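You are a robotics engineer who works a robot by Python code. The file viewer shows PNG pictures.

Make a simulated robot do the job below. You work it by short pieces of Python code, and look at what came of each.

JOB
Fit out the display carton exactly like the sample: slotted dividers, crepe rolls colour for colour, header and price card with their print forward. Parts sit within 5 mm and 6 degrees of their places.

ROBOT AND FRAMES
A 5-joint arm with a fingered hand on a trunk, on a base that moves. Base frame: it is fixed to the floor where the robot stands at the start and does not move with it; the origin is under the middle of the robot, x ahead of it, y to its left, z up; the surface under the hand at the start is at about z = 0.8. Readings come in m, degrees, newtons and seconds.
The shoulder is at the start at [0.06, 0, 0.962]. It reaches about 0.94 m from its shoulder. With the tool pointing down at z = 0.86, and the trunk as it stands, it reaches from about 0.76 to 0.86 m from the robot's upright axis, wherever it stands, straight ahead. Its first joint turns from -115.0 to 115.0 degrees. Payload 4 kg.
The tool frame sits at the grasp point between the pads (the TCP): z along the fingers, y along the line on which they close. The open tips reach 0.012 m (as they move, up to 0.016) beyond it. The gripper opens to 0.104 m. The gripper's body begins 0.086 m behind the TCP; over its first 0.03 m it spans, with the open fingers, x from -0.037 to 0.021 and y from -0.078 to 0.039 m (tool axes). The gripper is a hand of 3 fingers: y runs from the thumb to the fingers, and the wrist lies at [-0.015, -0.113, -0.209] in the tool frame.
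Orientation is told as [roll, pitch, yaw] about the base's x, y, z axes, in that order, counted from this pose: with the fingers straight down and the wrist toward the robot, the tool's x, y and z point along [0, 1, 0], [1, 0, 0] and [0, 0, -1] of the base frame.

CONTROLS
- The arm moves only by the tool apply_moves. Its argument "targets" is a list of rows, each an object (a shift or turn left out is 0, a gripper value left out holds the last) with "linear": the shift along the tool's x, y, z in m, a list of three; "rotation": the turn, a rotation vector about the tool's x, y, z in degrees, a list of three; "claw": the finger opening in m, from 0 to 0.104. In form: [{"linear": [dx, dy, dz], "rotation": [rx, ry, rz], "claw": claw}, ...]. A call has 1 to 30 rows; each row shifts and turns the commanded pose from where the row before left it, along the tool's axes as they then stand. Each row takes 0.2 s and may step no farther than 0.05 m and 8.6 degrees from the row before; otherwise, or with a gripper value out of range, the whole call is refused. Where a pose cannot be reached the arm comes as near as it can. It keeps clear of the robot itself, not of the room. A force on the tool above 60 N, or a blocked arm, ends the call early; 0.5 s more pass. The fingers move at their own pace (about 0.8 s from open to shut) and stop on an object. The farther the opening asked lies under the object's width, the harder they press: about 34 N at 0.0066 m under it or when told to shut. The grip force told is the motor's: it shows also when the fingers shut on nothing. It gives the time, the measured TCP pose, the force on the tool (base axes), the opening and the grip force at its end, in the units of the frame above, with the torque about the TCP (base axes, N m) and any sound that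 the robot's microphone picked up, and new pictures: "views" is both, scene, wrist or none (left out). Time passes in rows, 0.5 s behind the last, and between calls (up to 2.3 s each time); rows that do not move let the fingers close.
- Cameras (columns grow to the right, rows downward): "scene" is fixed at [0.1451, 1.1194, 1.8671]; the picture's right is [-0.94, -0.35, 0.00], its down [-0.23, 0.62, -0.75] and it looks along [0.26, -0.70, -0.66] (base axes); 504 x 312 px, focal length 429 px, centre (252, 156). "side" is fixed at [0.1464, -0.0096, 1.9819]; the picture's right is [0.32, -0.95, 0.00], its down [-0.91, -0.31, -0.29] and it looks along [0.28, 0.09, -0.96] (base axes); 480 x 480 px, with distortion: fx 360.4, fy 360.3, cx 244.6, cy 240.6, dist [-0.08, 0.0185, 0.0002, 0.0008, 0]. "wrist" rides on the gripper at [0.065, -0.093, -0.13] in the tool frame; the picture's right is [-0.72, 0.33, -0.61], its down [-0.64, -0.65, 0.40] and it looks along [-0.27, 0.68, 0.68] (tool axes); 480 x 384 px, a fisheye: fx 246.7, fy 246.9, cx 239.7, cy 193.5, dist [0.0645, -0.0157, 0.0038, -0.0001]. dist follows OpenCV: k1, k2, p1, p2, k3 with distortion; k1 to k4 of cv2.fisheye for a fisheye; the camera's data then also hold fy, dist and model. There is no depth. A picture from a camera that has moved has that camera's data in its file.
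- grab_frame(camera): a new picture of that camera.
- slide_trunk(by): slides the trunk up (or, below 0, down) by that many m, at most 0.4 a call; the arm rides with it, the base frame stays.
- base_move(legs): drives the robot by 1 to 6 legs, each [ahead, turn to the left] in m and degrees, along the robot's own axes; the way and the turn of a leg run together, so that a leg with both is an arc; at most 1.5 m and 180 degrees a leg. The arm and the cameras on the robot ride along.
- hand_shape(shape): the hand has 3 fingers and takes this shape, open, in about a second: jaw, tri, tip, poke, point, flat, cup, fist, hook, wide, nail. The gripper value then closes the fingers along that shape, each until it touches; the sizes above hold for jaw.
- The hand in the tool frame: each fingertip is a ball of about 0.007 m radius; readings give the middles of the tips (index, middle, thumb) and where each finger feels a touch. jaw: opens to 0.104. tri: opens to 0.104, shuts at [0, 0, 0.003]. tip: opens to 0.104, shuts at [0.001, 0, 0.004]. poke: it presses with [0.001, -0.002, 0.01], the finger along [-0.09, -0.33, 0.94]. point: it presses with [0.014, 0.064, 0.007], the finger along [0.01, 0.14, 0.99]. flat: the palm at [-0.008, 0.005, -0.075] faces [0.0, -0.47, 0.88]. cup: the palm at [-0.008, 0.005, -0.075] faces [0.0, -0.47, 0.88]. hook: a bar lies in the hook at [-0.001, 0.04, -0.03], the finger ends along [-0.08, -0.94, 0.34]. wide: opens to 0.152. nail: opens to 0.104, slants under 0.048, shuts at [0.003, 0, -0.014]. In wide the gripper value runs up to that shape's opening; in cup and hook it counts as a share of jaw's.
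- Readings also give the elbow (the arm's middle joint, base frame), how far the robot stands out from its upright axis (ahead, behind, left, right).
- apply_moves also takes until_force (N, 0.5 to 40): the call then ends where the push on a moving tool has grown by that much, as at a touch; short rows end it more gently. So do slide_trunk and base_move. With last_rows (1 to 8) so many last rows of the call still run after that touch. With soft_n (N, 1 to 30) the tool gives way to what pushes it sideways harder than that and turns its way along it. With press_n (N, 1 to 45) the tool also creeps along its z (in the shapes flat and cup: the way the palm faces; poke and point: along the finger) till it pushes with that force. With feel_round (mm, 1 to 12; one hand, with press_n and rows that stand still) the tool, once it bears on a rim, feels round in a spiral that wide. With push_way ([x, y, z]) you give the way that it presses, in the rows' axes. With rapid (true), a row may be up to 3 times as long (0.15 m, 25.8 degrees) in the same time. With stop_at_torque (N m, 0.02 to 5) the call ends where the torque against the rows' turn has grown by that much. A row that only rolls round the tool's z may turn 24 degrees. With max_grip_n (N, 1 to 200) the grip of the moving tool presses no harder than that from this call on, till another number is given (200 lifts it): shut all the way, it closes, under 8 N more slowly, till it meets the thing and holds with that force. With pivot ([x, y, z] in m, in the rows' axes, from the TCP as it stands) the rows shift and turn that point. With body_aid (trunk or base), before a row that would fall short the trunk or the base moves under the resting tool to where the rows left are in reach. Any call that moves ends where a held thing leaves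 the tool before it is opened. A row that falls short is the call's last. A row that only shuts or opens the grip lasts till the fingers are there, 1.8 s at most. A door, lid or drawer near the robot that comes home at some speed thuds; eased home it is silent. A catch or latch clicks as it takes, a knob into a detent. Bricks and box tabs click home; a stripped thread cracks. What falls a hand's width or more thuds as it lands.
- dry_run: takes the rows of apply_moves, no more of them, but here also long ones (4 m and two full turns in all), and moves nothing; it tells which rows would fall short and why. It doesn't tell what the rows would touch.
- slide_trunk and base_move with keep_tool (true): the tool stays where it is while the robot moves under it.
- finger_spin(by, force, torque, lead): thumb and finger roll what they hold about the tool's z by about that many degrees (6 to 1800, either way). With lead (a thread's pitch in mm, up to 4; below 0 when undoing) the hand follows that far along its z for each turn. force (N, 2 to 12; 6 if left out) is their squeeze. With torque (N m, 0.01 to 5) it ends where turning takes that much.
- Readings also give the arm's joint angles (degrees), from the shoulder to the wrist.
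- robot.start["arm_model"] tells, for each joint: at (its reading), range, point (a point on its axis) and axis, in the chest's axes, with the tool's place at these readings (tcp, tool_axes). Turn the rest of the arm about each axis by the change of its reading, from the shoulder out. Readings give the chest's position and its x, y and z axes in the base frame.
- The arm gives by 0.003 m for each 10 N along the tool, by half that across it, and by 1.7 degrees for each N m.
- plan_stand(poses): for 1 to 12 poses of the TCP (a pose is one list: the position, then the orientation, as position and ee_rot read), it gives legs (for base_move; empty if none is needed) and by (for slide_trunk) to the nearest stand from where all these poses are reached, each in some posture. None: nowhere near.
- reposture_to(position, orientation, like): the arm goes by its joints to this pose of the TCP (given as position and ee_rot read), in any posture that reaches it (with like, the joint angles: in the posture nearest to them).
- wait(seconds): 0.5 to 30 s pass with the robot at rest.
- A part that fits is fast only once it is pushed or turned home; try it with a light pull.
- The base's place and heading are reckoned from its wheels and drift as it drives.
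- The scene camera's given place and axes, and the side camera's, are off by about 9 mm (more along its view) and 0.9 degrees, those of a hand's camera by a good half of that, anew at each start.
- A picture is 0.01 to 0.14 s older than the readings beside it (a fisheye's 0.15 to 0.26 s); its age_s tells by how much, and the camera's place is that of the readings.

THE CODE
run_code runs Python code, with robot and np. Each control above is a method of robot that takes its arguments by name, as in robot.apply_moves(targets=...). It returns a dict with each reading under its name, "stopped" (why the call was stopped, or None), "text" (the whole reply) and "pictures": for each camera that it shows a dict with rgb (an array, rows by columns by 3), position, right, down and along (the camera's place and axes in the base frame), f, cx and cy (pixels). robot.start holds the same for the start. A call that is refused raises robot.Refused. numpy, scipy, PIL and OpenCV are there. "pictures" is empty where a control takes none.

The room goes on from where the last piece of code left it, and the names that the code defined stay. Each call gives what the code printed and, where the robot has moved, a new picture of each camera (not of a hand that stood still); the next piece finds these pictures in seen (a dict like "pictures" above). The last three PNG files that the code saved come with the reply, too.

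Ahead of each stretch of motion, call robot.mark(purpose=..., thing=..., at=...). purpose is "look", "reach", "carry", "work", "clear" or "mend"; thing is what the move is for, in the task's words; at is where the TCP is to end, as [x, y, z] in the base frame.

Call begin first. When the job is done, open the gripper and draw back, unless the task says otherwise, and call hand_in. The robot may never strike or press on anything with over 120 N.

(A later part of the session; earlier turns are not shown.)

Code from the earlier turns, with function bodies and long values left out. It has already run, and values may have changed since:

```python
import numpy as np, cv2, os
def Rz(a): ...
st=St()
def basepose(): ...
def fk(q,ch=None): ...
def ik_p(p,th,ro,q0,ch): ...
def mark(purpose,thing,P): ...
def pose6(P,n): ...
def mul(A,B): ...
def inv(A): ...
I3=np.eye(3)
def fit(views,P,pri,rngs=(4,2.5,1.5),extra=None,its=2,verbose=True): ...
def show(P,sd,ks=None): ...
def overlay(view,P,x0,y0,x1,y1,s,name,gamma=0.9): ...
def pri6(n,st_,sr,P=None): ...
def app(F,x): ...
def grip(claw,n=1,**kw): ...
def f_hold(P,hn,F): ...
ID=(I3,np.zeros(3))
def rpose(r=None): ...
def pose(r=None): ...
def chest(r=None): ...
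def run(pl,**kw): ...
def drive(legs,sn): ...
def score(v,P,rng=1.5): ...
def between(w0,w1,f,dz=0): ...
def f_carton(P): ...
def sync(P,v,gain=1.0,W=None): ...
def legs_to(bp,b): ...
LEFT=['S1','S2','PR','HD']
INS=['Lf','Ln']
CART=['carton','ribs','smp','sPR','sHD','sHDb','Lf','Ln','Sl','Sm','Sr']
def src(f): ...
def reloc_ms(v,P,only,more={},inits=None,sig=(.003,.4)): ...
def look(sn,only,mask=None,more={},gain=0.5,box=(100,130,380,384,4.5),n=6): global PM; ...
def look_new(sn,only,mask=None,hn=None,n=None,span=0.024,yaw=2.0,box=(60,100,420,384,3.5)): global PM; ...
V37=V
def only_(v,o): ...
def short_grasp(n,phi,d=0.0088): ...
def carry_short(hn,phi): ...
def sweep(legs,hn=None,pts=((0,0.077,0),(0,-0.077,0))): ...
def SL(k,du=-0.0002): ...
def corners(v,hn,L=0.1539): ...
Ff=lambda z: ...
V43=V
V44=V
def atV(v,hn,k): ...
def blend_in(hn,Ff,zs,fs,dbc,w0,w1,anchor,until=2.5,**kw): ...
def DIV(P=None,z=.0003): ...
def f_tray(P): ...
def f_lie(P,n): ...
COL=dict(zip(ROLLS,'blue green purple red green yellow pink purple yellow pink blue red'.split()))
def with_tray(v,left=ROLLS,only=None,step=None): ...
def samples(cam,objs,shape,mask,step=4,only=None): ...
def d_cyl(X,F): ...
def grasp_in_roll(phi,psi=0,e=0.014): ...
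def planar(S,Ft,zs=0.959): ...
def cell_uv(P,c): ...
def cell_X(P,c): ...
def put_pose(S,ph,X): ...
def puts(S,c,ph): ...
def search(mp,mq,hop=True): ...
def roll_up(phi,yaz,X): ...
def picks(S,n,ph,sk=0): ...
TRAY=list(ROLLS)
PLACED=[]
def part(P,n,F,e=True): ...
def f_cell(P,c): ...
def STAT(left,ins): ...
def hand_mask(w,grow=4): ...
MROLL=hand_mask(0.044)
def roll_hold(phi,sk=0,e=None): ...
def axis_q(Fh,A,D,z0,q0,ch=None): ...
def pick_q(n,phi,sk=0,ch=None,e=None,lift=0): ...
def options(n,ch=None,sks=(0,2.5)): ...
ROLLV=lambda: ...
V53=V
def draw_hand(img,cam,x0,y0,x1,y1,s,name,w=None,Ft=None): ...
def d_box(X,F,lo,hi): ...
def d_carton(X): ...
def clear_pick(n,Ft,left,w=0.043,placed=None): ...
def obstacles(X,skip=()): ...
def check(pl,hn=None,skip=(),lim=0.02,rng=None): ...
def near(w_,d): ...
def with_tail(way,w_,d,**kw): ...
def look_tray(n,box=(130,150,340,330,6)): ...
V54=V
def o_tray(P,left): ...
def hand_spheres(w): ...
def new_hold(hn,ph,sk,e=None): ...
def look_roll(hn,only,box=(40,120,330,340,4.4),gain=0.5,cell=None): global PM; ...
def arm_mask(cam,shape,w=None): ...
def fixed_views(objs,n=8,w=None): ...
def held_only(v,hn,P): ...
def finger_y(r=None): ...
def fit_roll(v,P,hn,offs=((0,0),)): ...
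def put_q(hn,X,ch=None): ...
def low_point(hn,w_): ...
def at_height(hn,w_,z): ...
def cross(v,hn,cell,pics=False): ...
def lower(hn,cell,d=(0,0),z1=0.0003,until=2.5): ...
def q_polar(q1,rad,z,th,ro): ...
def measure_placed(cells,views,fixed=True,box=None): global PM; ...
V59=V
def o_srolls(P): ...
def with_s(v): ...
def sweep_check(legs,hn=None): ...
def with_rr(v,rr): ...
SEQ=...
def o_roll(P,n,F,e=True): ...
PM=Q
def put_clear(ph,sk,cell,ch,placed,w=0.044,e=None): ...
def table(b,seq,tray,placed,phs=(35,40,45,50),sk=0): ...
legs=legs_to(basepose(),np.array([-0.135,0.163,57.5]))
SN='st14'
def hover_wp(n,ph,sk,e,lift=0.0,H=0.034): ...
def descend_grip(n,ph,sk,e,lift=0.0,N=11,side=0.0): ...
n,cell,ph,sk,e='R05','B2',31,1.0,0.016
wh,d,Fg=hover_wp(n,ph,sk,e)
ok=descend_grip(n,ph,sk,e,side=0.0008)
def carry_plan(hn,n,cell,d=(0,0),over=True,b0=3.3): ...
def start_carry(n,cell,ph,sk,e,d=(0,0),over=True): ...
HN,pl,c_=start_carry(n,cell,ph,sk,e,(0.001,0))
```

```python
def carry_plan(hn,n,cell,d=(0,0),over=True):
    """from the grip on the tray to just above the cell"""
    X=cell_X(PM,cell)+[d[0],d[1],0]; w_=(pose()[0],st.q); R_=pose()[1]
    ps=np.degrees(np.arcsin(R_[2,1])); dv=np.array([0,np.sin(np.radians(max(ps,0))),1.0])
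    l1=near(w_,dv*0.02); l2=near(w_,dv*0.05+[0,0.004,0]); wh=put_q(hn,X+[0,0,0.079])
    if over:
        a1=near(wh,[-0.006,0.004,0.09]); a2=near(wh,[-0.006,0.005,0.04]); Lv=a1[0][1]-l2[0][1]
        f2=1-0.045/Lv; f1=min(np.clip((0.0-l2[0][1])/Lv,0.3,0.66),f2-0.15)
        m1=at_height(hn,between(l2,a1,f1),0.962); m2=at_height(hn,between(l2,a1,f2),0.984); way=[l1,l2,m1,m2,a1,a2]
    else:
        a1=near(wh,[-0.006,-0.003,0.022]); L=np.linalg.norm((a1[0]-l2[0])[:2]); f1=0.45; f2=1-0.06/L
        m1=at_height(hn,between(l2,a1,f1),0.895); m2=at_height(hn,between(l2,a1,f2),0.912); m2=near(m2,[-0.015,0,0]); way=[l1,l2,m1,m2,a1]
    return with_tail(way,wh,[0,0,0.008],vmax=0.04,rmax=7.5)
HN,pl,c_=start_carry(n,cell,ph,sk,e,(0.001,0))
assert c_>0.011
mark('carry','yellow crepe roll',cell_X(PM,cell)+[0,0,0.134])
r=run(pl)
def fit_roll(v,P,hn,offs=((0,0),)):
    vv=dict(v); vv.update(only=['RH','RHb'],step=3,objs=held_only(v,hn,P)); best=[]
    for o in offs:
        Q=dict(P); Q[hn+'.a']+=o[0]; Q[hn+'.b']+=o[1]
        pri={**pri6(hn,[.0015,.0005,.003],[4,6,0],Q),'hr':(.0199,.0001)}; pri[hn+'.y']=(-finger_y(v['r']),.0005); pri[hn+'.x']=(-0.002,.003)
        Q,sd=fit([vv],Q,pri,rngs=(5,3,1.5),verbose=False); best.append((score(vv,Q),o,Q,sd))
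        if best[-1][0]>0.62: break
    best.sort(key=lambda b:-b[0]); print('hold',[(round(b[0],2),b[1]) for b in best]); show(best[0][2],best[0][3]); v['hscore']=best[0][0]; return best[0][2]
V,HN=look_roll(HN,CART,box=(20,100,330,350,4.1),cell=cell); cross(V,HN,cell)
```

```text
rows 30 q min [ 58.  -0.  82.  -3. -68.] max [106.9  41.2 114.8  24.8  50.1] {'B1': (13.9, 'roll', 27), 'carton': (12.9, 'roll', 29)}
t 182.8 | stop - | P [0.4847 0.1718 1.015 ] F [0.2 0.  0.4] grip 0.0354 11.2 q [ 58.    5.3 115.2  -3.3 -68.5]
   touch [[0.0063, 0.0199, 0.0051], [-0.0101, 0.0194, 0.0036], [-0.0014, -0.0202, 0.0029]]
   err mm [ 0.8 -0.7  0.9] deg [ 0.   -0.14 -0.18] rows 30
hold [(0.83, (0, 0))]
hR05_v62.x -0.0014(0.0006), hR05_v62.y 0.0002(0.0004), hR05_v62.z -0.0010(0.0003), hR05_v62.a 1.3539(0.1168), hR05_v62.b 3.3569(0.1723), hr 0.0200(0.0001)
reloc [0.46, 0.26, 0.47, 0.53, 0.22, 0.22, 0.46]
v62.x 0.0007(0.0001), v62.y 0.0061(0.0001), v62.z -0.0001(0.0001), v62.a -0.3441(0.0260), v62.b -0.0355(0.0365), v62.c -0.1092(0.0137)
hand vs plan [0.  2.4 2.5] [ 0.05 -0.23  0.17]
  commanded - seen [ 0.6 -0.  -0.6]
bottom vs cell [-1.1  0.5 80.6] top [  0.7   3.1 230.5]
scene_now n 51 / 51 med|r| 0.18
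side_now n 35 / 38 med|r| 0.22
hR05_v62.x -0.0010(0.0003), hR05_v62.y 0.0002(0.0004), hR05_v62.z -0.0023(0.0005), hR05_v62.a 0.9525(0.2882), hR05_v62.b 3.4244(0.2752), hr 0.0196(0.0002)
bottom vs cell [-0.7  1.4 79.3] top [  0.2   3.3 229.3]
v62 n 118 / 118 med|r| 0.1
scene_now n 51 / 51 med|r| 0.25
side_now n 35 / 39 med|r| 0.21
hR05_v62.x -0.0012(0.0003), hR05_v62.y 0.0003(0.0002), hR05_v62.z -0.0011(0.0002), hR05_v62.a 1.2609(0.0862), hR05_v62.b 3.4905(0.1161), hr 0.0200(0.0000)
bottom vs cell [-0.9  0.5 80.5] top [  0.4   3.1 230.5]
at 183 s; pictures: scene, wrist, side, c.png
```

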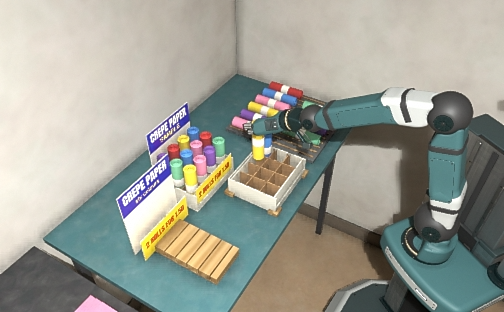

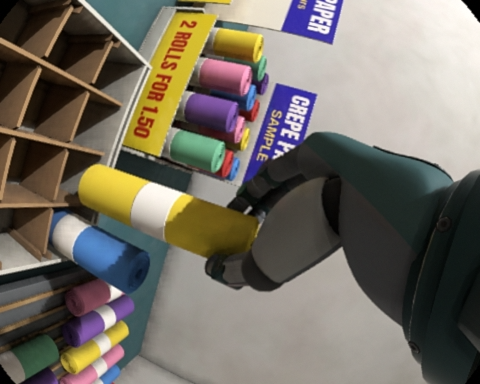

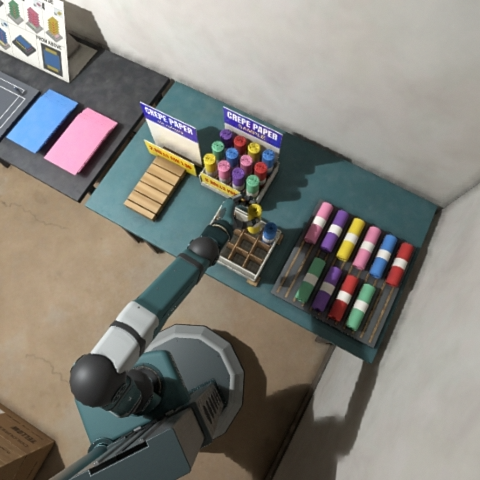

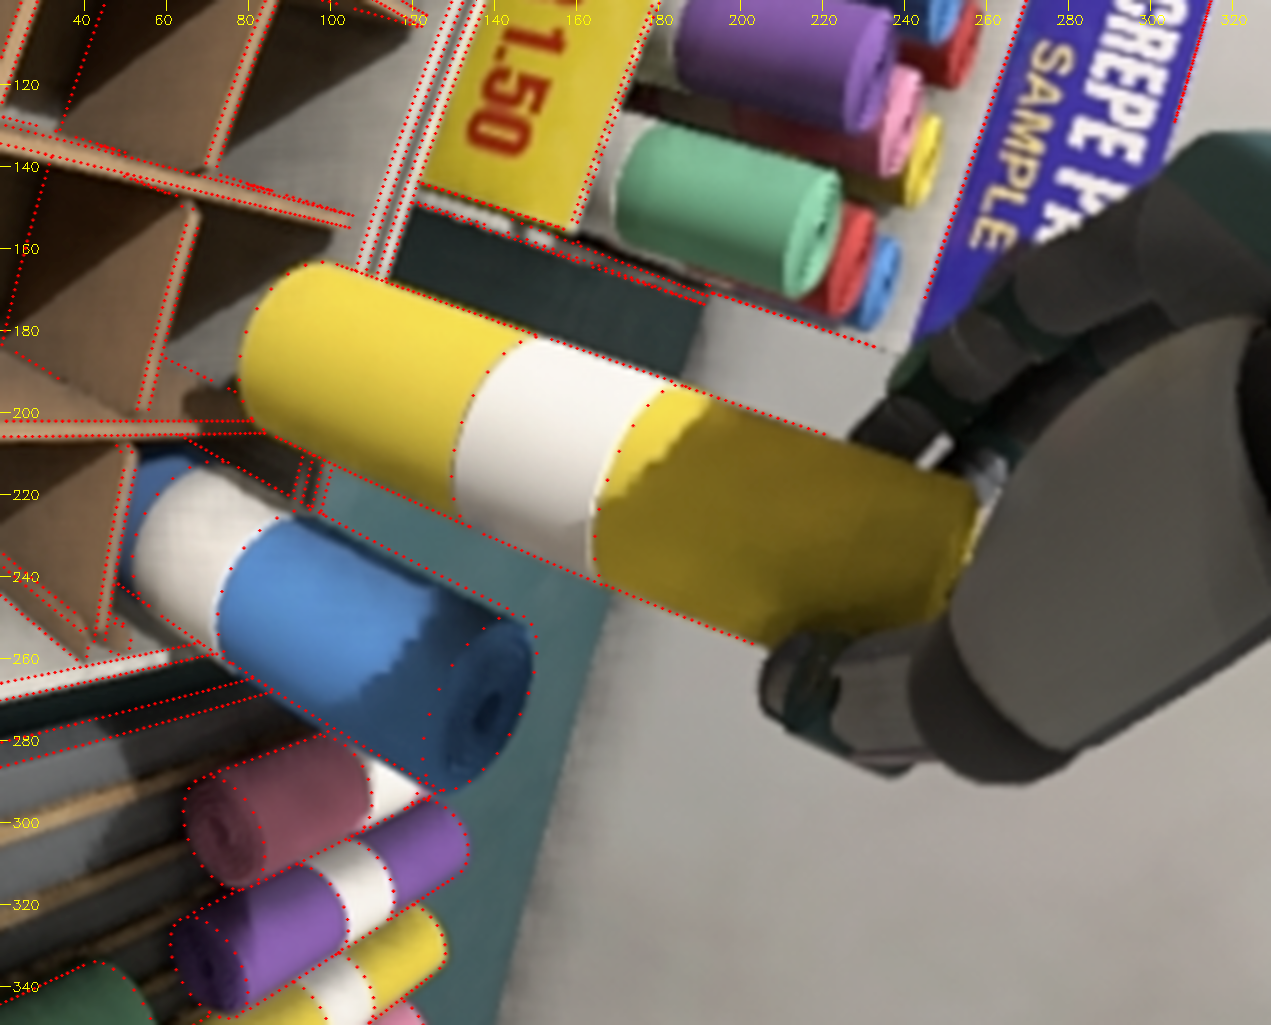

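```python
V62=V; ALLN=CART+ROLLV()+['B1','B1b']
vs=[only_(V53,CART),only_(V59,CART+['B1','B1b']),only_(V62,ALLN)]
pri={**DIV(z=.0005),**pri6('cm',[.002,.002,0],[0,0,.5],PM),**pri6('inB1',[.003,.003,0],0)}
for v in vs: pri.update(pri6(v['name'],.003,.4,PM))
Q,sd=fit(vs,PM,pri,rngs=(4,2.5,1.5,1.5)); show(Q,sd); print([round(score(v,Q),2) for v in vs])
overlay(V62,Q,0,0,240,280,4.5,'c.png');
F=mul(inv(f_cell(Q,cell)),f_hold(Q,HN,V['tool'](Q))); print('bottom vs cell',np.round(F[1]*1e3,1))
```

```text
v53 n 822 / 877 med|r| 0.09
v59 n 711 / 776 med|r| 0.09
v62 n 1240 / 1418 med|r| 0.11
inLf.x 0.0002(0.0003), inLf.y -0.0005(0.0001), inLf.z -0.0002(0.0003), inLf.a 0.0277(0.0953), inLf.b 0.4893(0.2807), inLf.c -0.1425(0.0812), inLn.x -0.0034(0.0002), inLn.y -0.0005(0.0001), inLn.z 0.0005(0.0003), inLn.a 0.0277(0.0968), inLn.b 3.5784(0.1317), inLn.c -0.0280(0.0633), inSr.x 0.0008(0.0002), inSr.y -0.0010(0.0005), inSr.z -0.0001(0.0004), inSr.a -0.0065(0.0991), inSr.b -1.3941(0.1635), inSr.c 1.4525(0.0676), inSm.x 0.0011(0.0002), inSm.y -0.0001(0.0008), inSm.z -0.0002(0.0004), inSm.a -0.0018(0.0993), inSm.b -1.5458(0.1530), inSm.c 1.5877(0.0464), inSl.x -0.0024(0.0002), inSl.y 0.0001(0.0008), inSl.z -0.0005(0.0004), inSl.a 0.0071(0.0989), inSl.b 1.8342(0.1657), inSl.c 1.6503(0.0542), cm.x 0.0007(0.0001), cm.y -0.0007(0.0001), cm.c 0.0553(0.0313), inB1.x 0.0024(0.0001), inB1.y -0.0018(0.0001), v53.x 0.0005(0.0001), v53.y 0.0001(0.0002), v53.z -0.0052(0.0001), v53.a 0.1249(0.0449), v53.b 0.0720(0.0377), v53.c -0.0023(0.0290), v59.x 0.0007(0.0002), v59.y -0.0025(0.0002), v59.z -0.0049(0.0001), v59.a -0.0390(0.0570), v59.b -0.0860(0.0499), v59.c -0.4057(0.0360), v62.x 0.0007(0.0001), v62.y 0.0066(0.0001), v62.z -0.0013(0.0001), v62.a -0.1187(0.0195), v62.b -0.0944(0.0174), v62.c -0.1661(0.0134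)
[0.85, 0.8, 0.7]
bottom vs cell [-1.7  1.3 81.2]
at 183 s; pictures: c.png
```

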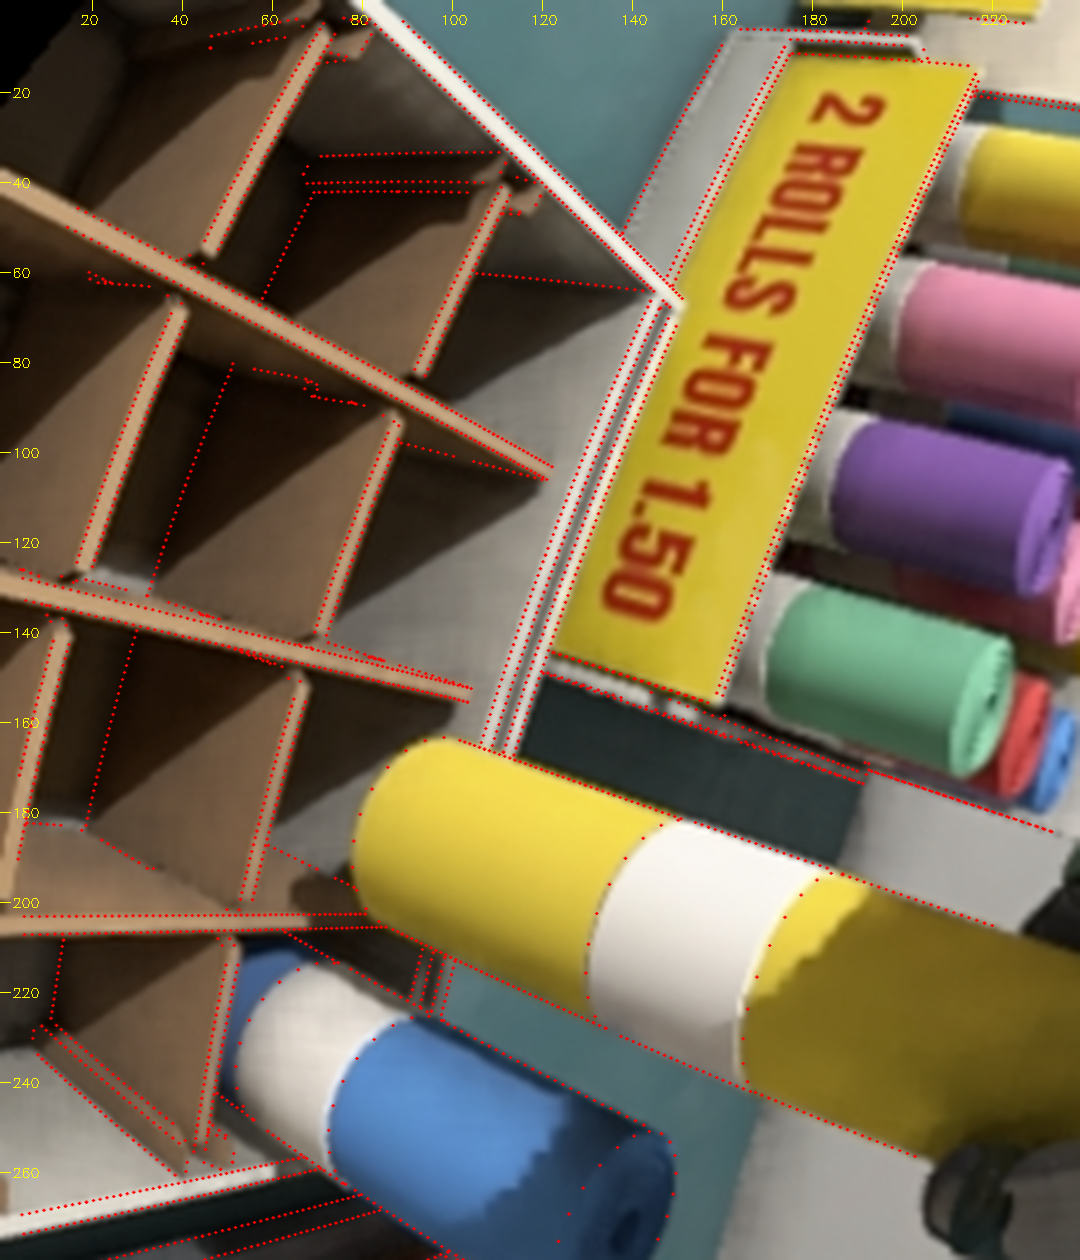

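```python
PM=Q; PM.update({'inLn.x':0.0002,'inLn.b':0.2,'inLn.z':0,'inLf.z':0}); sync(PM,V62,0.0,V62['W_'])
r=lower(HN,cell,(0.001,0.0003))
def zbot(hn,cell): return (f_hold(PM,hn,rpose()[::-1])[1][2]-cell_X(PM,cell)[2])*1e3
print('bottom z',zbot(HN,cell)); assert zbot(HN,cell)<4
def next_plan(n,ph,sk,e,lift=0.0,claw=0.047):
    wh,d,Fg=hover_wp(n,ph,sk,e,lift); w_=(pose()[0],st.q); u1=near(w_,[0,0,0.022]); up=near(w_,[0,0,0.046]); Lv=up[0][1]-wh[0][1]
    f1=np.clip((up[0][1]-0.04)/Lv,0.2,0.7); f2=min(0.9,max(f1+0.2,0.8))
    a=between(up,wh,f1); a=near(a,[0,0,0.995-a[0][2]]); b=between(up,wh,f2); b=near(b,[0,0,max(0,0.93-b[0][2])])
    pl=with_tail([u1,between(up,a,0.15,0.004),a,b],wh,d*0.008,vmax=0.04,rmax=7.5,claw=claw,cspan=(0.3,0.7)); return pl,check(pl,rng=(3,0))
mark('clear',COL[n]+' crepe roll',pose()[0]+[0,0,0.045])
r=grip(0.046); PLACED.append(cell); PM['in'+cell+'.x']=0.001
n,cell,ph,sk,e,lf='R15','M1',42,1.0,0.013,0.001
pl,c_=next_plan(n,ph,sk,e,lf)
```

```text
commanded - seen [ 0.6 -0.  -0.6]
  correction mm [ 0.5 -3.5  0.1] q [ 0.4  0.   0.4 -1.4  1.3]
  rows 18 q min [ 58.   6. 115. -17. -68.] max [ 58.5  12.8 121.   -4.1 -67.2] {}
t 187.1 | stop stopped in row 18: the force on the tool changed by as much  | P [0.4855 0.1728 0.939 ] F [0.1 0.  1.4] grip 0.0347 10.7 q [ 58.5  12.6 120.7 -16.8 -67.3]
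   touch [[0.0044, 0.02, 0.005], [-0.0105, 0.0195, 0.0029], [-0.0002, -0.0197, 0.0037]]
   err mm [0.7 0.4 2.7] deg [ 0.06 -0.   -0.33] rows 18
bottom z 2.9712628604928737
t 188.2 | stop - | P [0.4855 0.1728 0.9387] F [ 0.3 -0.2 -0.2] grip 0.0458 0.0 q [ 58.5  12.6 120.7 -16.9 -67.3]
   mean force [0.18, 0.35, 0.48]
   tips [[0.0058, 0.0293, 0.0041], [-0.011, 0.0305, 0.0037], [0.0005, -0.0313, 0.0031]]
R15 psi -9.9 q [97.2 69.6 34.1 29.6 65.7] {'R14': (3.5, 'thumb'), 'tray': (4.3, 'middle'), 'rail': (5.5, 'middle')}
  rows 27 q min [ 59.   8.  26. -16. -67.] max [ 97.6  70.5 120.3  37.   65.7] {'R15': (14.8, 'middle', 26), 'wall': (5.9, 'middle', 24)}
at 188 s; pictures: scene, wrist, side
```

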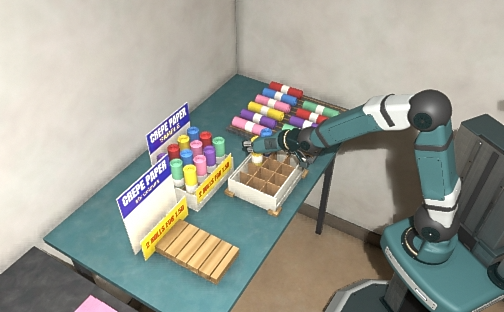

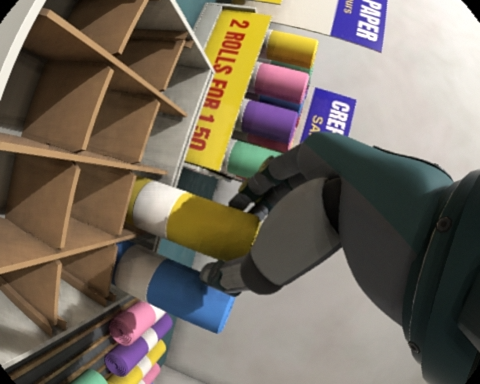

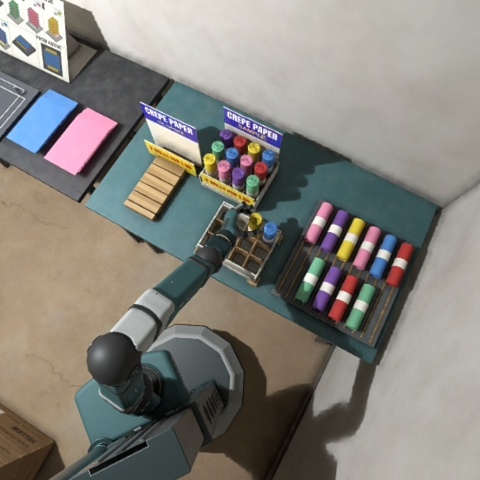

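```python
rows=[]
for v,pts in((V59,[(80,20),(95,80)]),(V37,[(386,30),(379,90)]),(V43,[(158,30),(168,90)]),(V44,[(422,50),(416,100)]),(V54,[(107,40),(106,100)])):
    g=cv2.GaussianBlur(v['img'].mean(2),(0,0),1.0); cam=v['cam'](PM)
    for x,y in pts:
        seg=g[y-1:y+2,x-9:x+10].mean(0); base=np.linspace(seg[0],seg[-1],len(seg)); k=(seg-base).argmin(); d=cam.ray(np.array([[x-9+k+0.5,y+0.5]]))[0]; d=d[:2]/np.linalg.norm(d[:2])
        nrm=np.array([-d[1],d[0]]); rows.append(np.r_[nrm,nrm@cam.c[:2]]); print(v['name'],x-9+k,y,round(float((seg-base).min()),1))
rows=np.array(rows); x=np.linalg.lstsq(rows[:,:2],rows[:,2],rcond=None)[0]; print(x,np.round((rows[:,:2]@x-rows[:,2])*1e3,1))
V=look(SN,CART+ROLLV(),mask=MROLL,box=None); vs_=measure_placed(['B1','B2'],[V],fixed=False); overlay(V,PM,60,130,300,350,5,'c.png');
```

```text
v59 81 20 -40.0
v59 95 80 -36.2
v37 386 30 -35.1
v37 380 90 -37.2
v43 159 30 -33.8
v43 168 90 -34.9
v44 419 50 -35.0
v44 412 100 -26.6
v54 105 40 -35.0
v54 105 100 -39.0
[ 0.9378 -0.3984] [ 2.3  0.   0.8  1.2  1.8 -2.4 -1.8  0.6 -0.7 -1.9]
reloc [0.71]
v63.x 0.0017(0.0000), v63.y 0.0061(0.0000), v63.z 0.0008(0.0000), v63.a -0.1818(0.0093), v63.b -0.0877(0.0114), v63.c -0.1414(0.0084)
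hand vs plan [ 0.7 -0.2 -1.9] [ 0.05 -0.16 -0.07]
  commanded - seen [-0.   0.1 -0.1]
v63 n 126 / 150 med|r| 0.17
{'B1': [2.3, -1.6], 'B2': [5.2, 0.8]}
at 188 s; pictures: c.png
```

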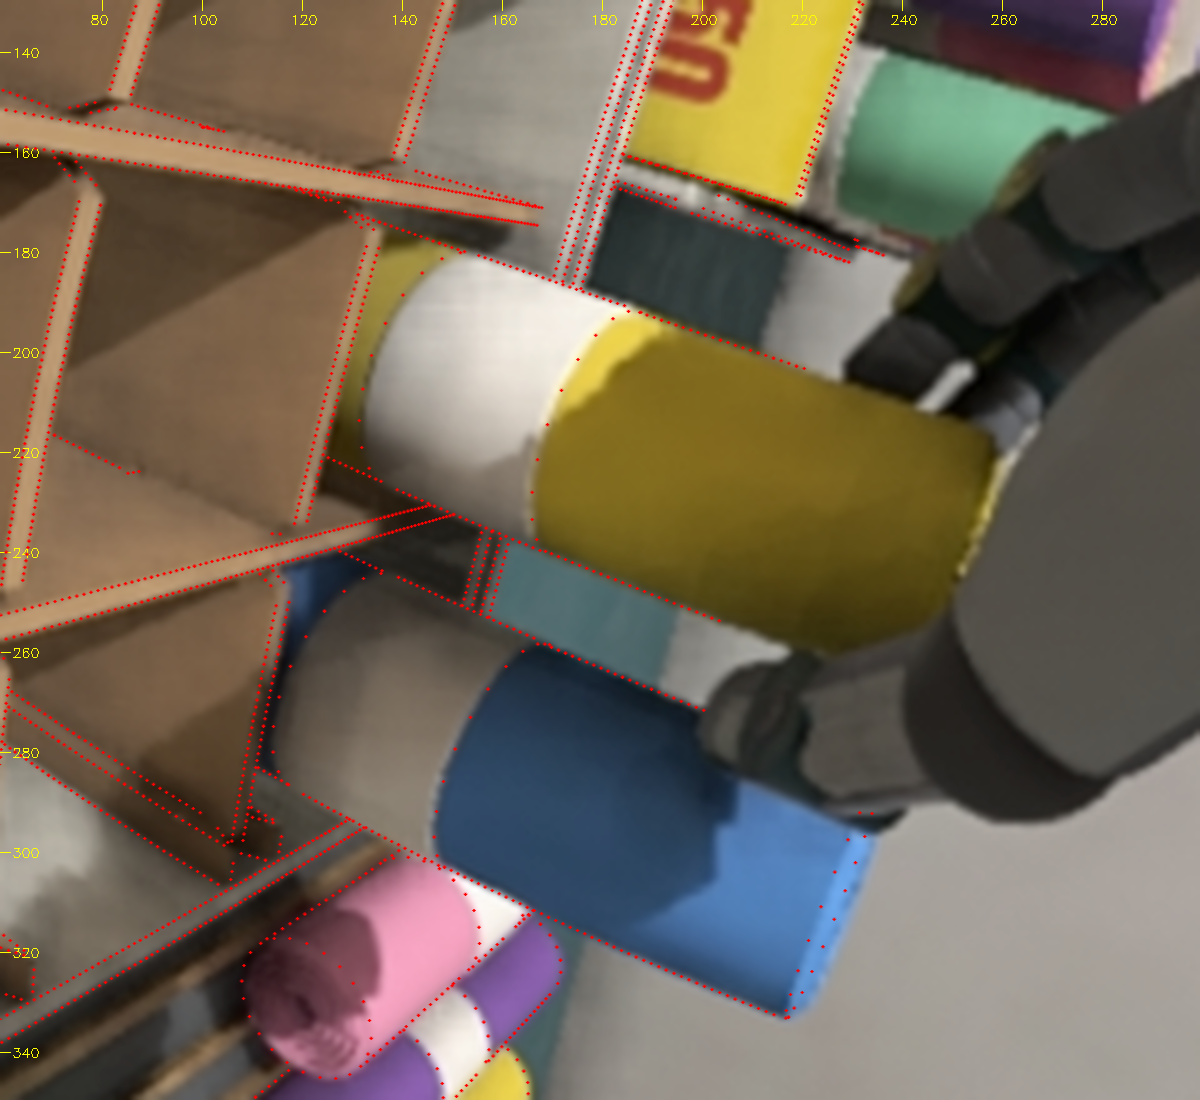

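```python
V63=V
_obs=obstacles
def obstacles(X,skip=()):
    o=_obs(X,skip); o['wall']=X[:,1]+0.396; return o
PM['inB2.x']=0.002
pl,c_=next_plan(n,ph,sk,e,lf); assert c_>0.011
mark('reach','red crepe roll',app(f_lie(PM,n),[0,0,0.137]))
r=run(pl); V=look_tray(n,box=(60,130,340,330,4.5))
def measure_placed(cells,views,fixed=True,z=True):
    global PM
    nm=[x for c in cells for x in(c,c+'b')]; S_=STAT(list(LEFT),list(INS)); vs_=[only_(v,nm) for v in views if any(o[0] in nm for o in v['objs'](PM))]
    if fixed: vs_+=[only_(v,nm) for v in fixed_views(S_)]
    pri={'rfz':(PM.get('rfz',0),.002)} if z else {}
    for c in cells: pri.update(pri6('in'+c,[.003,.003,0],0,PM))
    PM,sd=fit(vs_,PM,pri,rngs=(3,2,1.5)); print({c:np.round([PM['in'+c+'.x']*1e3,PM['in'+c+'.y']*1e3],1).tolist() for c in cells},'rfz',round(PM.get('rfz',0)*1e3,2)); return vs_
def f_cell(P,c): return mul(mul(f_carton(P),(I3,np.r_[cell_uv(P,c),P['fl']+P.get('rfz',0)])),pose6(P,'in'+c))
vs_=measure_placed(['B1','B2'],[V59,V62,V63]); vs_=measure_placed(['B1','B2'],[],z=False); overlay(vs_[-1],PM,225,190,295,255,14,'b.png'); overlay(vs_[-2],PM,230,115,300,175,14,'a.png');
```

```text
R15 psi -9.9 q [97.2 69.4 34.2 29.8 65.6] {'R14': (3.5, 'thumb'), 'tray': (4.3, 'middle'), 'rail': (5.5, 'middle')}
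  rows 27 q min [ 59.   8.  26. -16. -67.] max [ 97.6  70.4 120.3  37.4  65.6] {'R15': (14.8, 'middle', 26), 'wall': (16.8, 'middle', 24)}
t 194.1 | stop - | P [ 0.5619 -0.3178  0.8658] F [-0.4  0.5  0.4] grip 0.0468 0.0 q [97.6 70.7 26.5 36.5 65.5]
   err mm [-1.1 -1.6 -3. ] deg [ 0.29  0.18 -0.15] rows 27
reloc [0.25, 0.57, 0.67, 0.25, 0.26, 0.26, 0.25]
v64.x 0.0022(0.0001), v64.y -0.0006(0.0001), v64.z 0.0049(0.0001), v64.a 0.0496(0.0582), v64.b -0.0648(0.0545), v64.c -0.0306(0.0567), R15.u -0.0004(0.0001), R15.v -0.0004(0.0001)
hand vs plan [-0.3 -5.  -3.3] [ 0.3   0.23 -0.09]
  commanded - seen [0.3 0.5 1.7]
tool in roll [ 34.6 -11.  136.9]
v59 n 63 / 73 med|r| 0.19
v62 n 71 / 86 med|r| 0.36
v63 n 134 / 150 med|r| 0.17
scene_now n 105 / 112 med|r| 0.36
side_now n 93 / 114 med|r| 0.27
{'B1': [1.9, -1.3], 'B2': [5.3, 0.8]} rfz 0.36
scene_now n 103 / 112 med|r| 0.38
side_now n 95 / 115 med|r| 0.29
{'B1': [2.2, -0.2], 'B2': [5.6, 0.7]} rfz 0.36
at 194 s; pictures: scene, wrist, side, c.png, b.png, a.png
```

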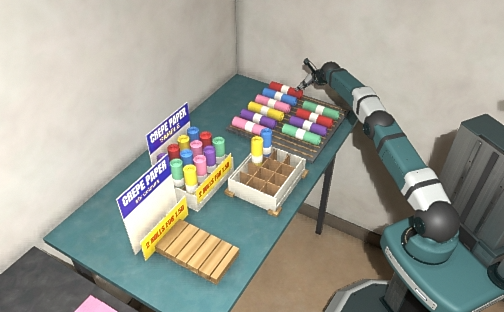

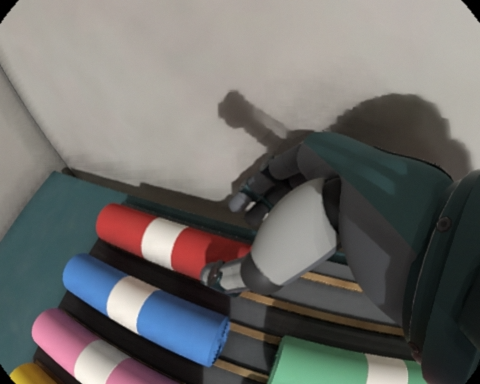

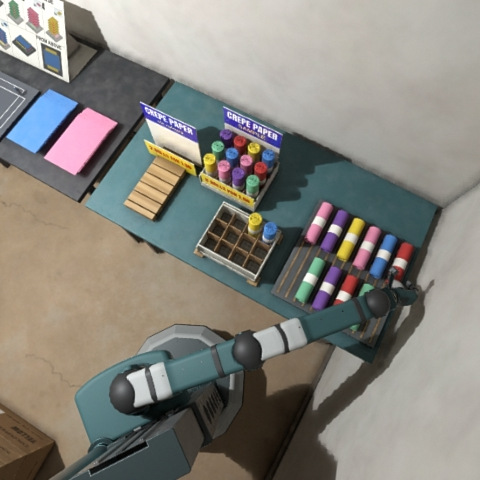

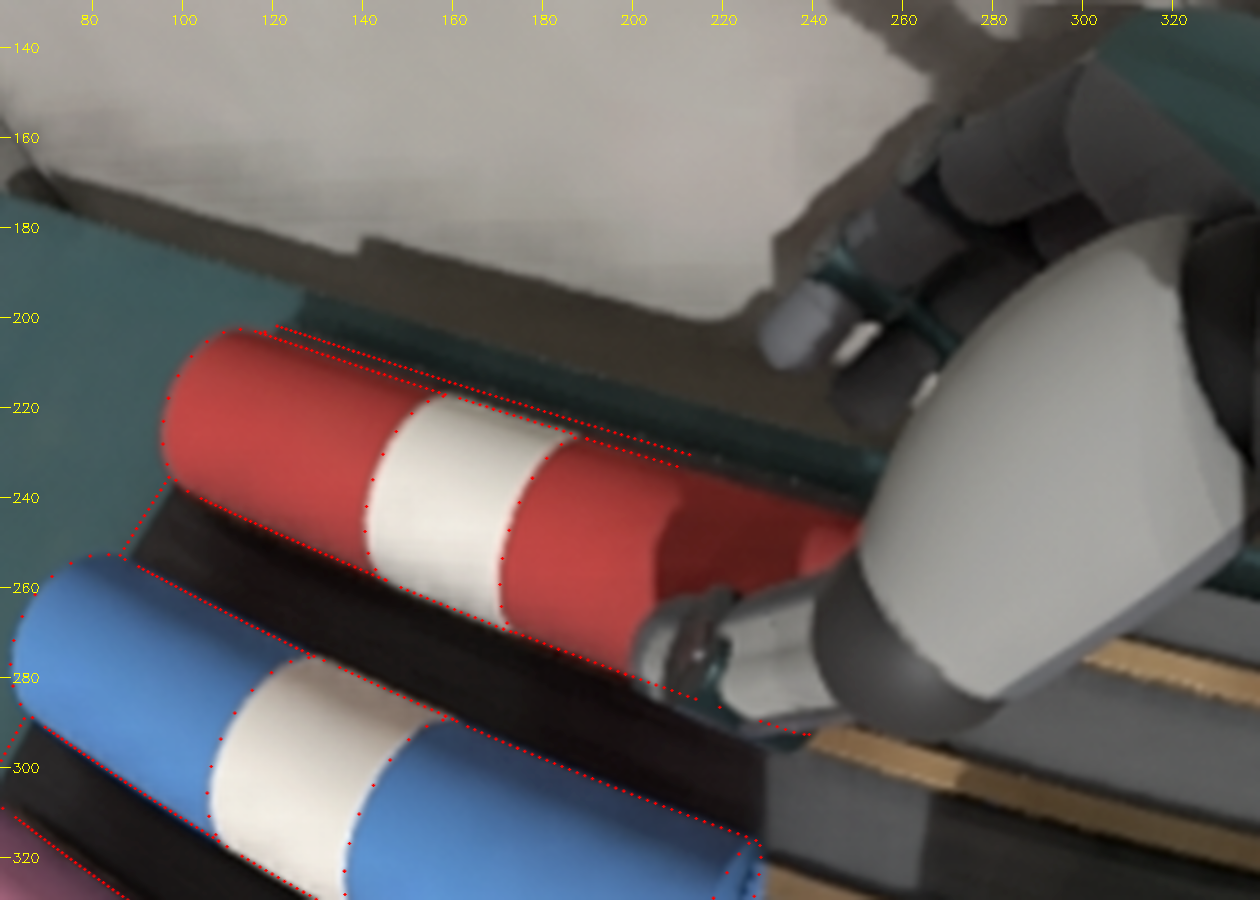

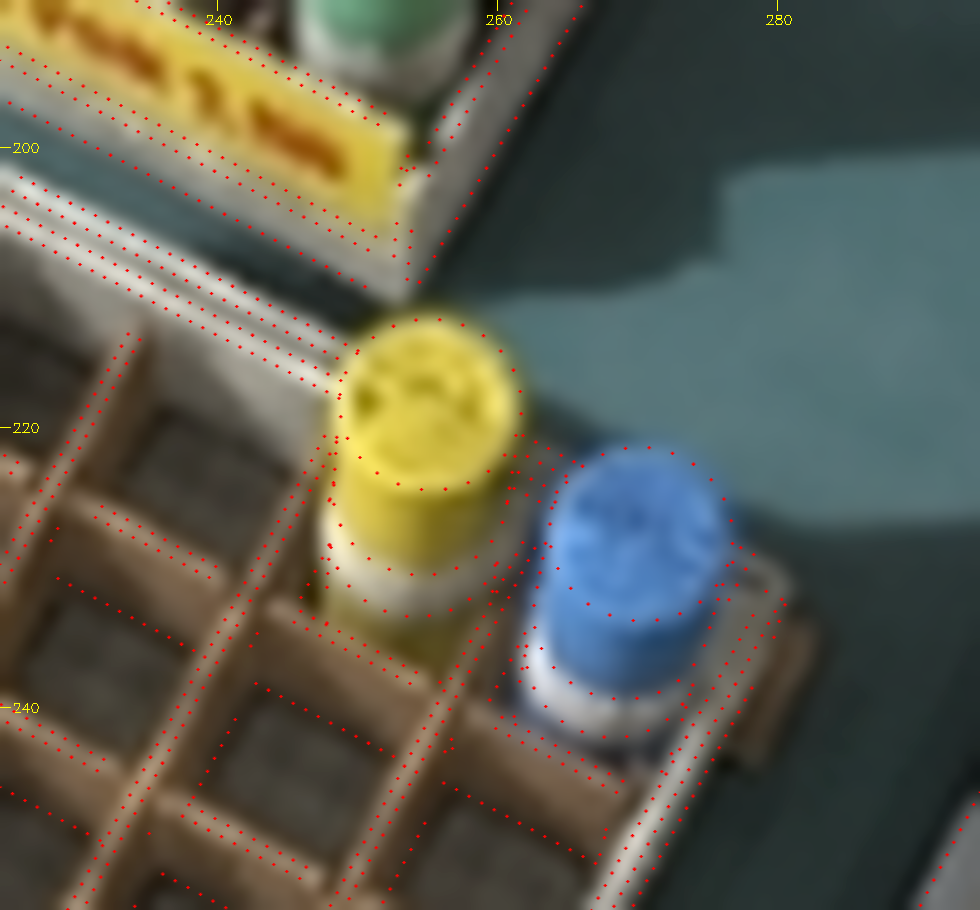

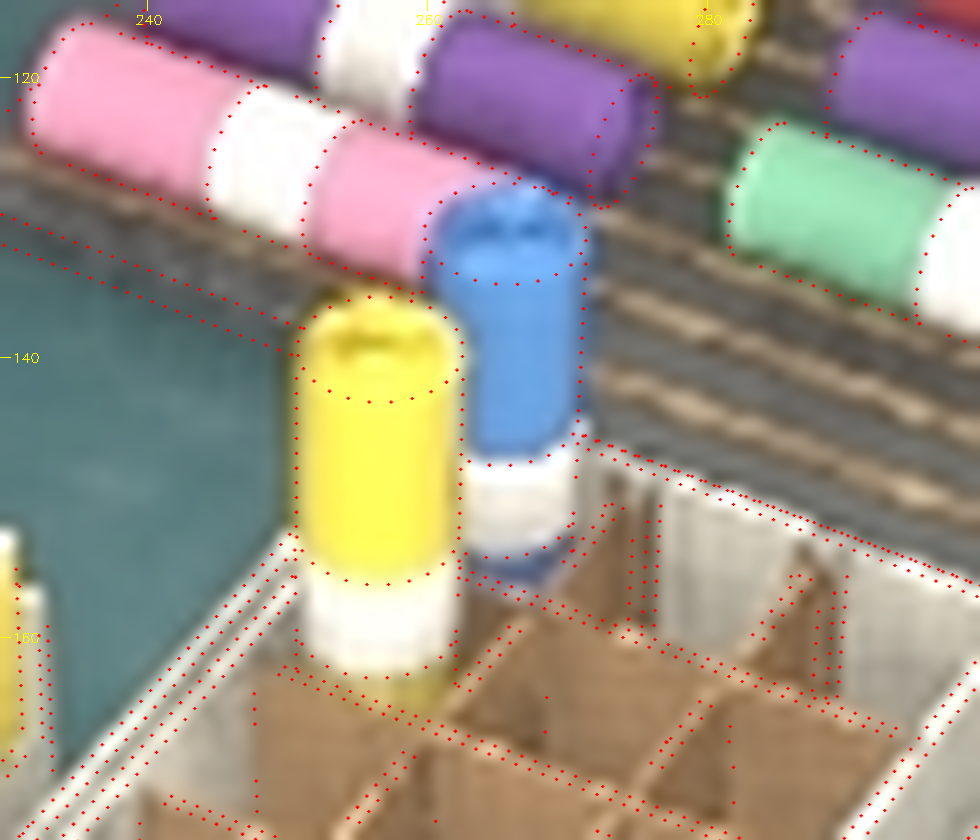

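```python
ok=descend_grip(n,ph,sk,e,lf,side=0.0003); assert ok
HN,pl,c_=start_carry(n,cell,ph,sk,e,(0,0),over=False)
for p,R in pl[0][::2]: print(np.round(p,3),np.round(f_hold(PM,HN,(R,p))[1],3))
```

```text
psi -10.2 dist 33.2 side [ 0.4 -3.8 -0.7]
t 196.2 | stop - | P [ 0.5615 -0.312   0.8354] F [-0.4 -0.4  2.6] grip 0.0468 0.1 q [97.1 68.1 36.5 28.9 65.8]
   touch [None, [-0.0151, 0.0301, 0.0111], None]
   err mm [-1.1 -0.9  0.2] deg [-0.1  -0.12 -0.29] rows 8
t 197.4 | stop - | P [ 0.5599 -0.3117  0.8341] F [-0.6 -1.5  1.9] grip 0.034 10.8 q [97.1 68.2 36.6 28.8 65.8]
   mean force [-0.2, -1.17, 1.28]
   touch [[0.0067, 0.0199, 0.004], [-0.0113, 0.0206, 0.0059], [0.0004, -0.019, 0.0023]]
   tips [[0.0063, 0.0255, 0.0039], [-0.0113, 0.0255, 0.0042], [0.0005, -0.0251, 0.0032]]
  rows 27 q min [ 64.  -2.  34.   9. -60.] max [ 97.1  68.1 116.4  34.5  65.7] {'B1': (15.4, 'roll', 24), 'carton': (12.9, 'roll', 26)}
[ 0.563 -0.311  0.842] [ 0.699 -0.309  0.829]
[ 0.562 -0.303  0.896] [ 0.699 -0.299  0.882]
[ 0.55  -0.256  0.941] [ 0.682 -0.231  0.914]
[ 0.535 -0.214  0.961] [ 0.657 -0.169  0.917]
[ 0.521 -0.173  0.976] [ 0.628 -0.114  0.914]
[ 0.506 -0.132  0.991] [ 0.595 -0.065  0.911]
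[ 0.489 -0.089  1.008] [ 0.559 -0.02   0.911]
[ 0.468 -0.047  1.025] [0.518 0.017 0.915]
[ 0.448 -0.005  1.04 ] [0.48  0.048 0.918]
[0.433 0.035 1.049] [0.45  0.073 0.918]
[0.427 0.074 1.05 ] [0.435 0.092 0.915]
[0.425 0.108 1.044] [0.428 0.106 0.907]
[0.431 0.119 1.025] [0.434 0.115 0.888]
[0.431 0.119 1.017] [0.434 0.115 0.88 ]
at 197 s; pictures: scene, wrist, side
```

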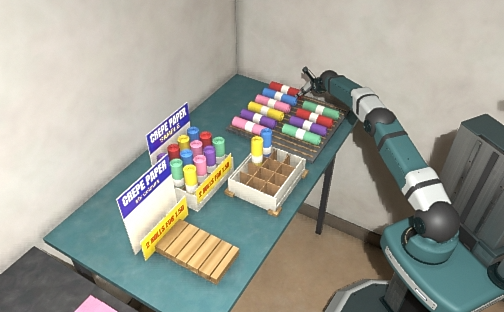

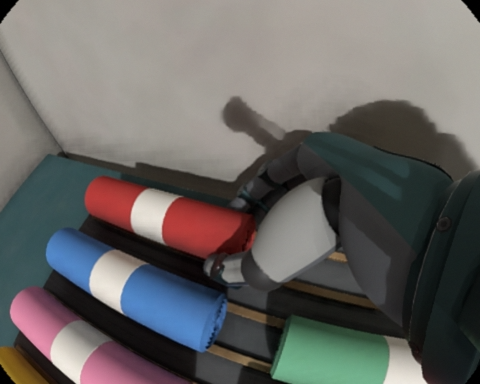

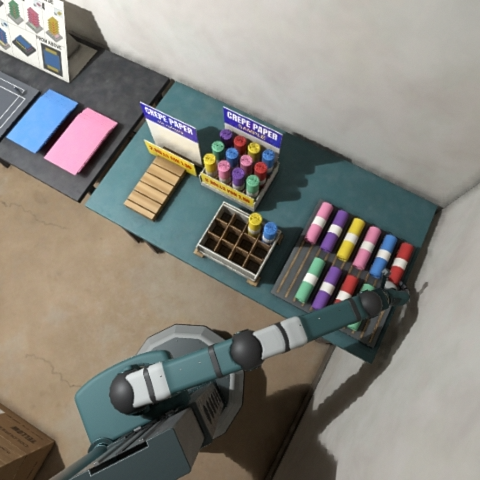

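```python
V,HN=look_roll(HN,ROLLV(),box=(60,130,340,330,4.5),gain=1.0)
Ft=V['tool'](PM); print('tray contact z',(app(Ft,[-0.0151,0.0301,0.0111])[2]-PM['zt'])*1e3)
Fi=inv(f_hold(PM,HN,ID))
for p in st.r['fingertips']+st.r['touch']: print(np.round(app(Fi,p)*1e3,1))
```

```text
hold [(0.89, (0, 0))]
hR15_v65.x -0.0016(0.0006), hR15_v65.y 0.0001(0.0004), hR15_v65.z -0.0021(0.0004), hR15_v65.a -0.0725(0.1127), hR15_v65.b 0.0428(0.1690), hr 0.0201(0.0001)
reloc [0.7, 0.53, 0.54, 0.7]
v65.x 0.0039(0.0001), v65.y -0.0007(0.0001), v65.z 0.0072(0.0002), v65.a 0.1785(0.0823), v65.b 0.4075(0.0569), v65.c -0.4246(0.0701)
hand vs plan [ 0.2 -0.3 -1.6] [-0.24 -0.6   0.07]
  commanded - seen [0. 0. 0.]
tray contact z 12.829057850190617
[  6.4 -25.5 131.3]
[ -5.6 -25.7 144.2]
[  3.  25. 137.]
[  6.6 -19.9 131.1]
[ -6.9 -20.8 143.1]
[  3.6  18.9 137.6]
at 197 s; pictures: c.png
```

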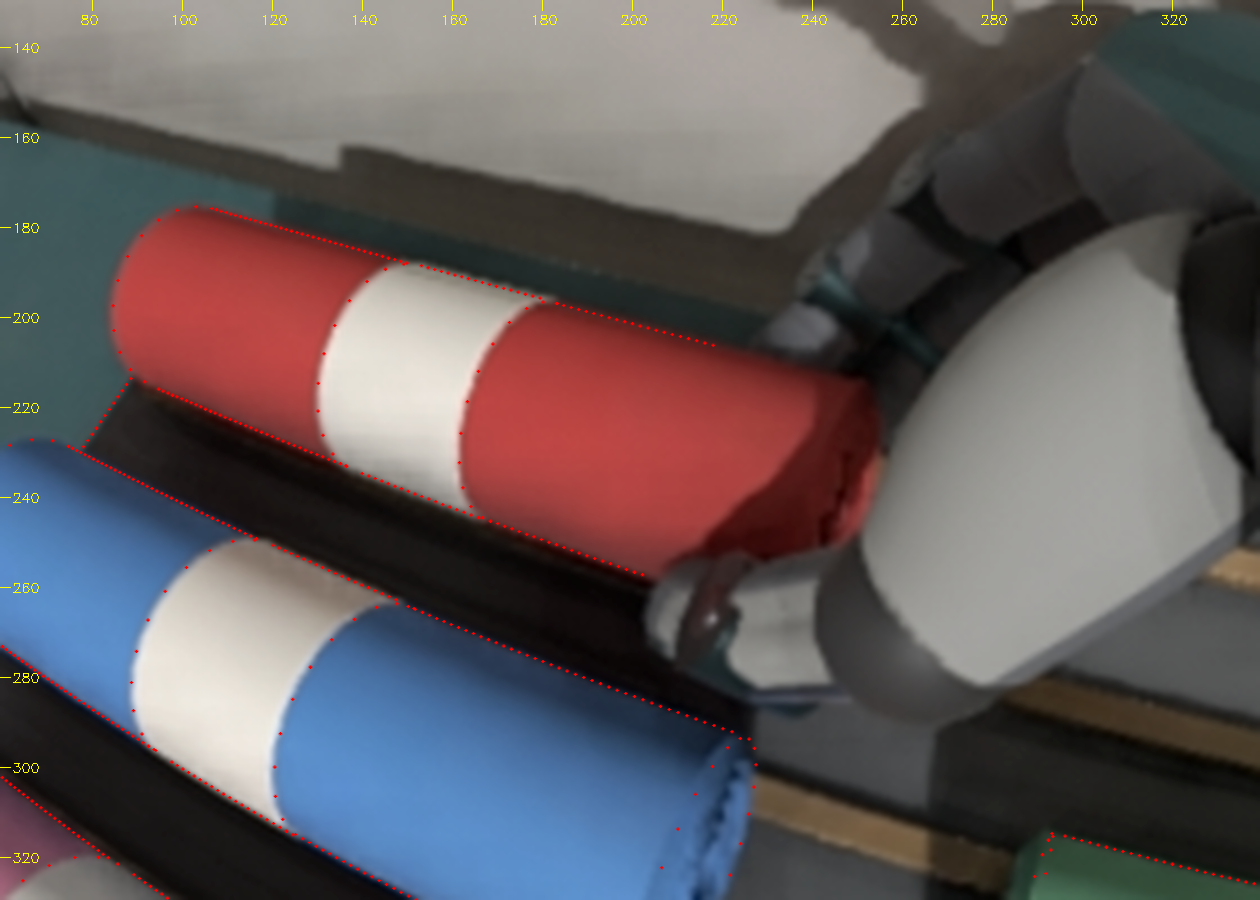

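```python
PM[HN+'.b']+=3.3
pl=carry_plan(HN,n,cell,(-0.001,-0.001),over=False); c_=check(pl,HN,rng=(4,0),lim=0.03); assert c_>0.011
mark('carry','red crepe roll',cell_X(PM,cell)+[0,0,0.138])
r=run(pl)
PL=lambda:[x for c in PLACED for x in(c,c+'b')]
V,HN=look_roll(HN,CART+PL(),box=(20,100,330,350,4.1),cell=cell); cross(V,HN,cell)
```

```text
rows 27 q min [ 65.  -2.  35.  12. -59.] max [ 97.2  67.8 114.9  34.4  65.8] {'B1': (16.5, 'roll', 24), 'carton': (12.9, 'roll', 26)}
t 203.3 | stop - | P [0.4335 0.1168 1.0232] F [ 0.2 -0.6 -2.1] grip 0.033 7.7 q [ 64.5  -0.7 115.2  11.6 -59.5]
   touch [[0.0059, 0.0184, 0.004], [-0.009, 0.0177, 0.0014], [-0.0012, -0.0198, 0.0038]]
   err mm [ 3.3 -1.2  4. ] deg [ 0.13  0.61 -0.08] rows 27
hold [(0.82, (0, 0))]
hR15_v66.x -0.0011(0.0006), hR15_v66.y 0.0003(0.0004), hR15_v66.z -0.0019(0.0004), hR15_v66.a 0.1585(0.2067), hR15_v66.b 7.1017(0.2903), hr 0.0200(0.0001)
reloc [0.35, 0.42, 0.44, 0.34, 0.31, 0.39, 0.37]
v66.x 0.0008(0.0001), v66.y 0.0044(0.0000), v66.z 0.0004(0.0002), v66.a -0.2111(0.0279), v66.b -0.0076(0.0479), v66.c -0.1714(0.0205)
hand vs plan [-1.   0.2  5.6] [0.14 0.59 0.19]
NOT SYNCED
bottom vs cell [ 0.8 -7.8 84.9] top [ -2.8   0.2 234.7]
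scene_now n 49 / 52 med|r| 0.26
side_now n 32 / 37 med|r| 0.27
hR15_v66.x 0.0018(0.0003), hR15_v66.y -0.0018(0.0004), hR15_v66.z -0.0034(0.0006), hR15_v66.a 0.6766(0.2957), hR15_v66.b 8.7416(0.2916), hr 0.0190(0.0002)
bottom vs cell [ 2.1 -8.1 83.9] top [ -2.9   4.3 233.3]
v66 n 104 / 104 med|r| 0.12
scene_now n 50 / 51 med|r| 0.37
side_now n 26 / 35 med|r| 0.61
hR15_v66.x -0.0009(0.0004), hR15_v66.y 0.0004(0.0003), hR15_v66.z -0.0019(0.0002), hR15_v66.a -0.1405(0.0994), hR15_v66.b 7.5790(0.1205), hr 0.0201(0.0001)
bottom vs cell [ 1.9 -8.3 84.9] top [ -3.1   0.3 234.6]
at 203 s; pictures: scene, wrist, side, c.png
```

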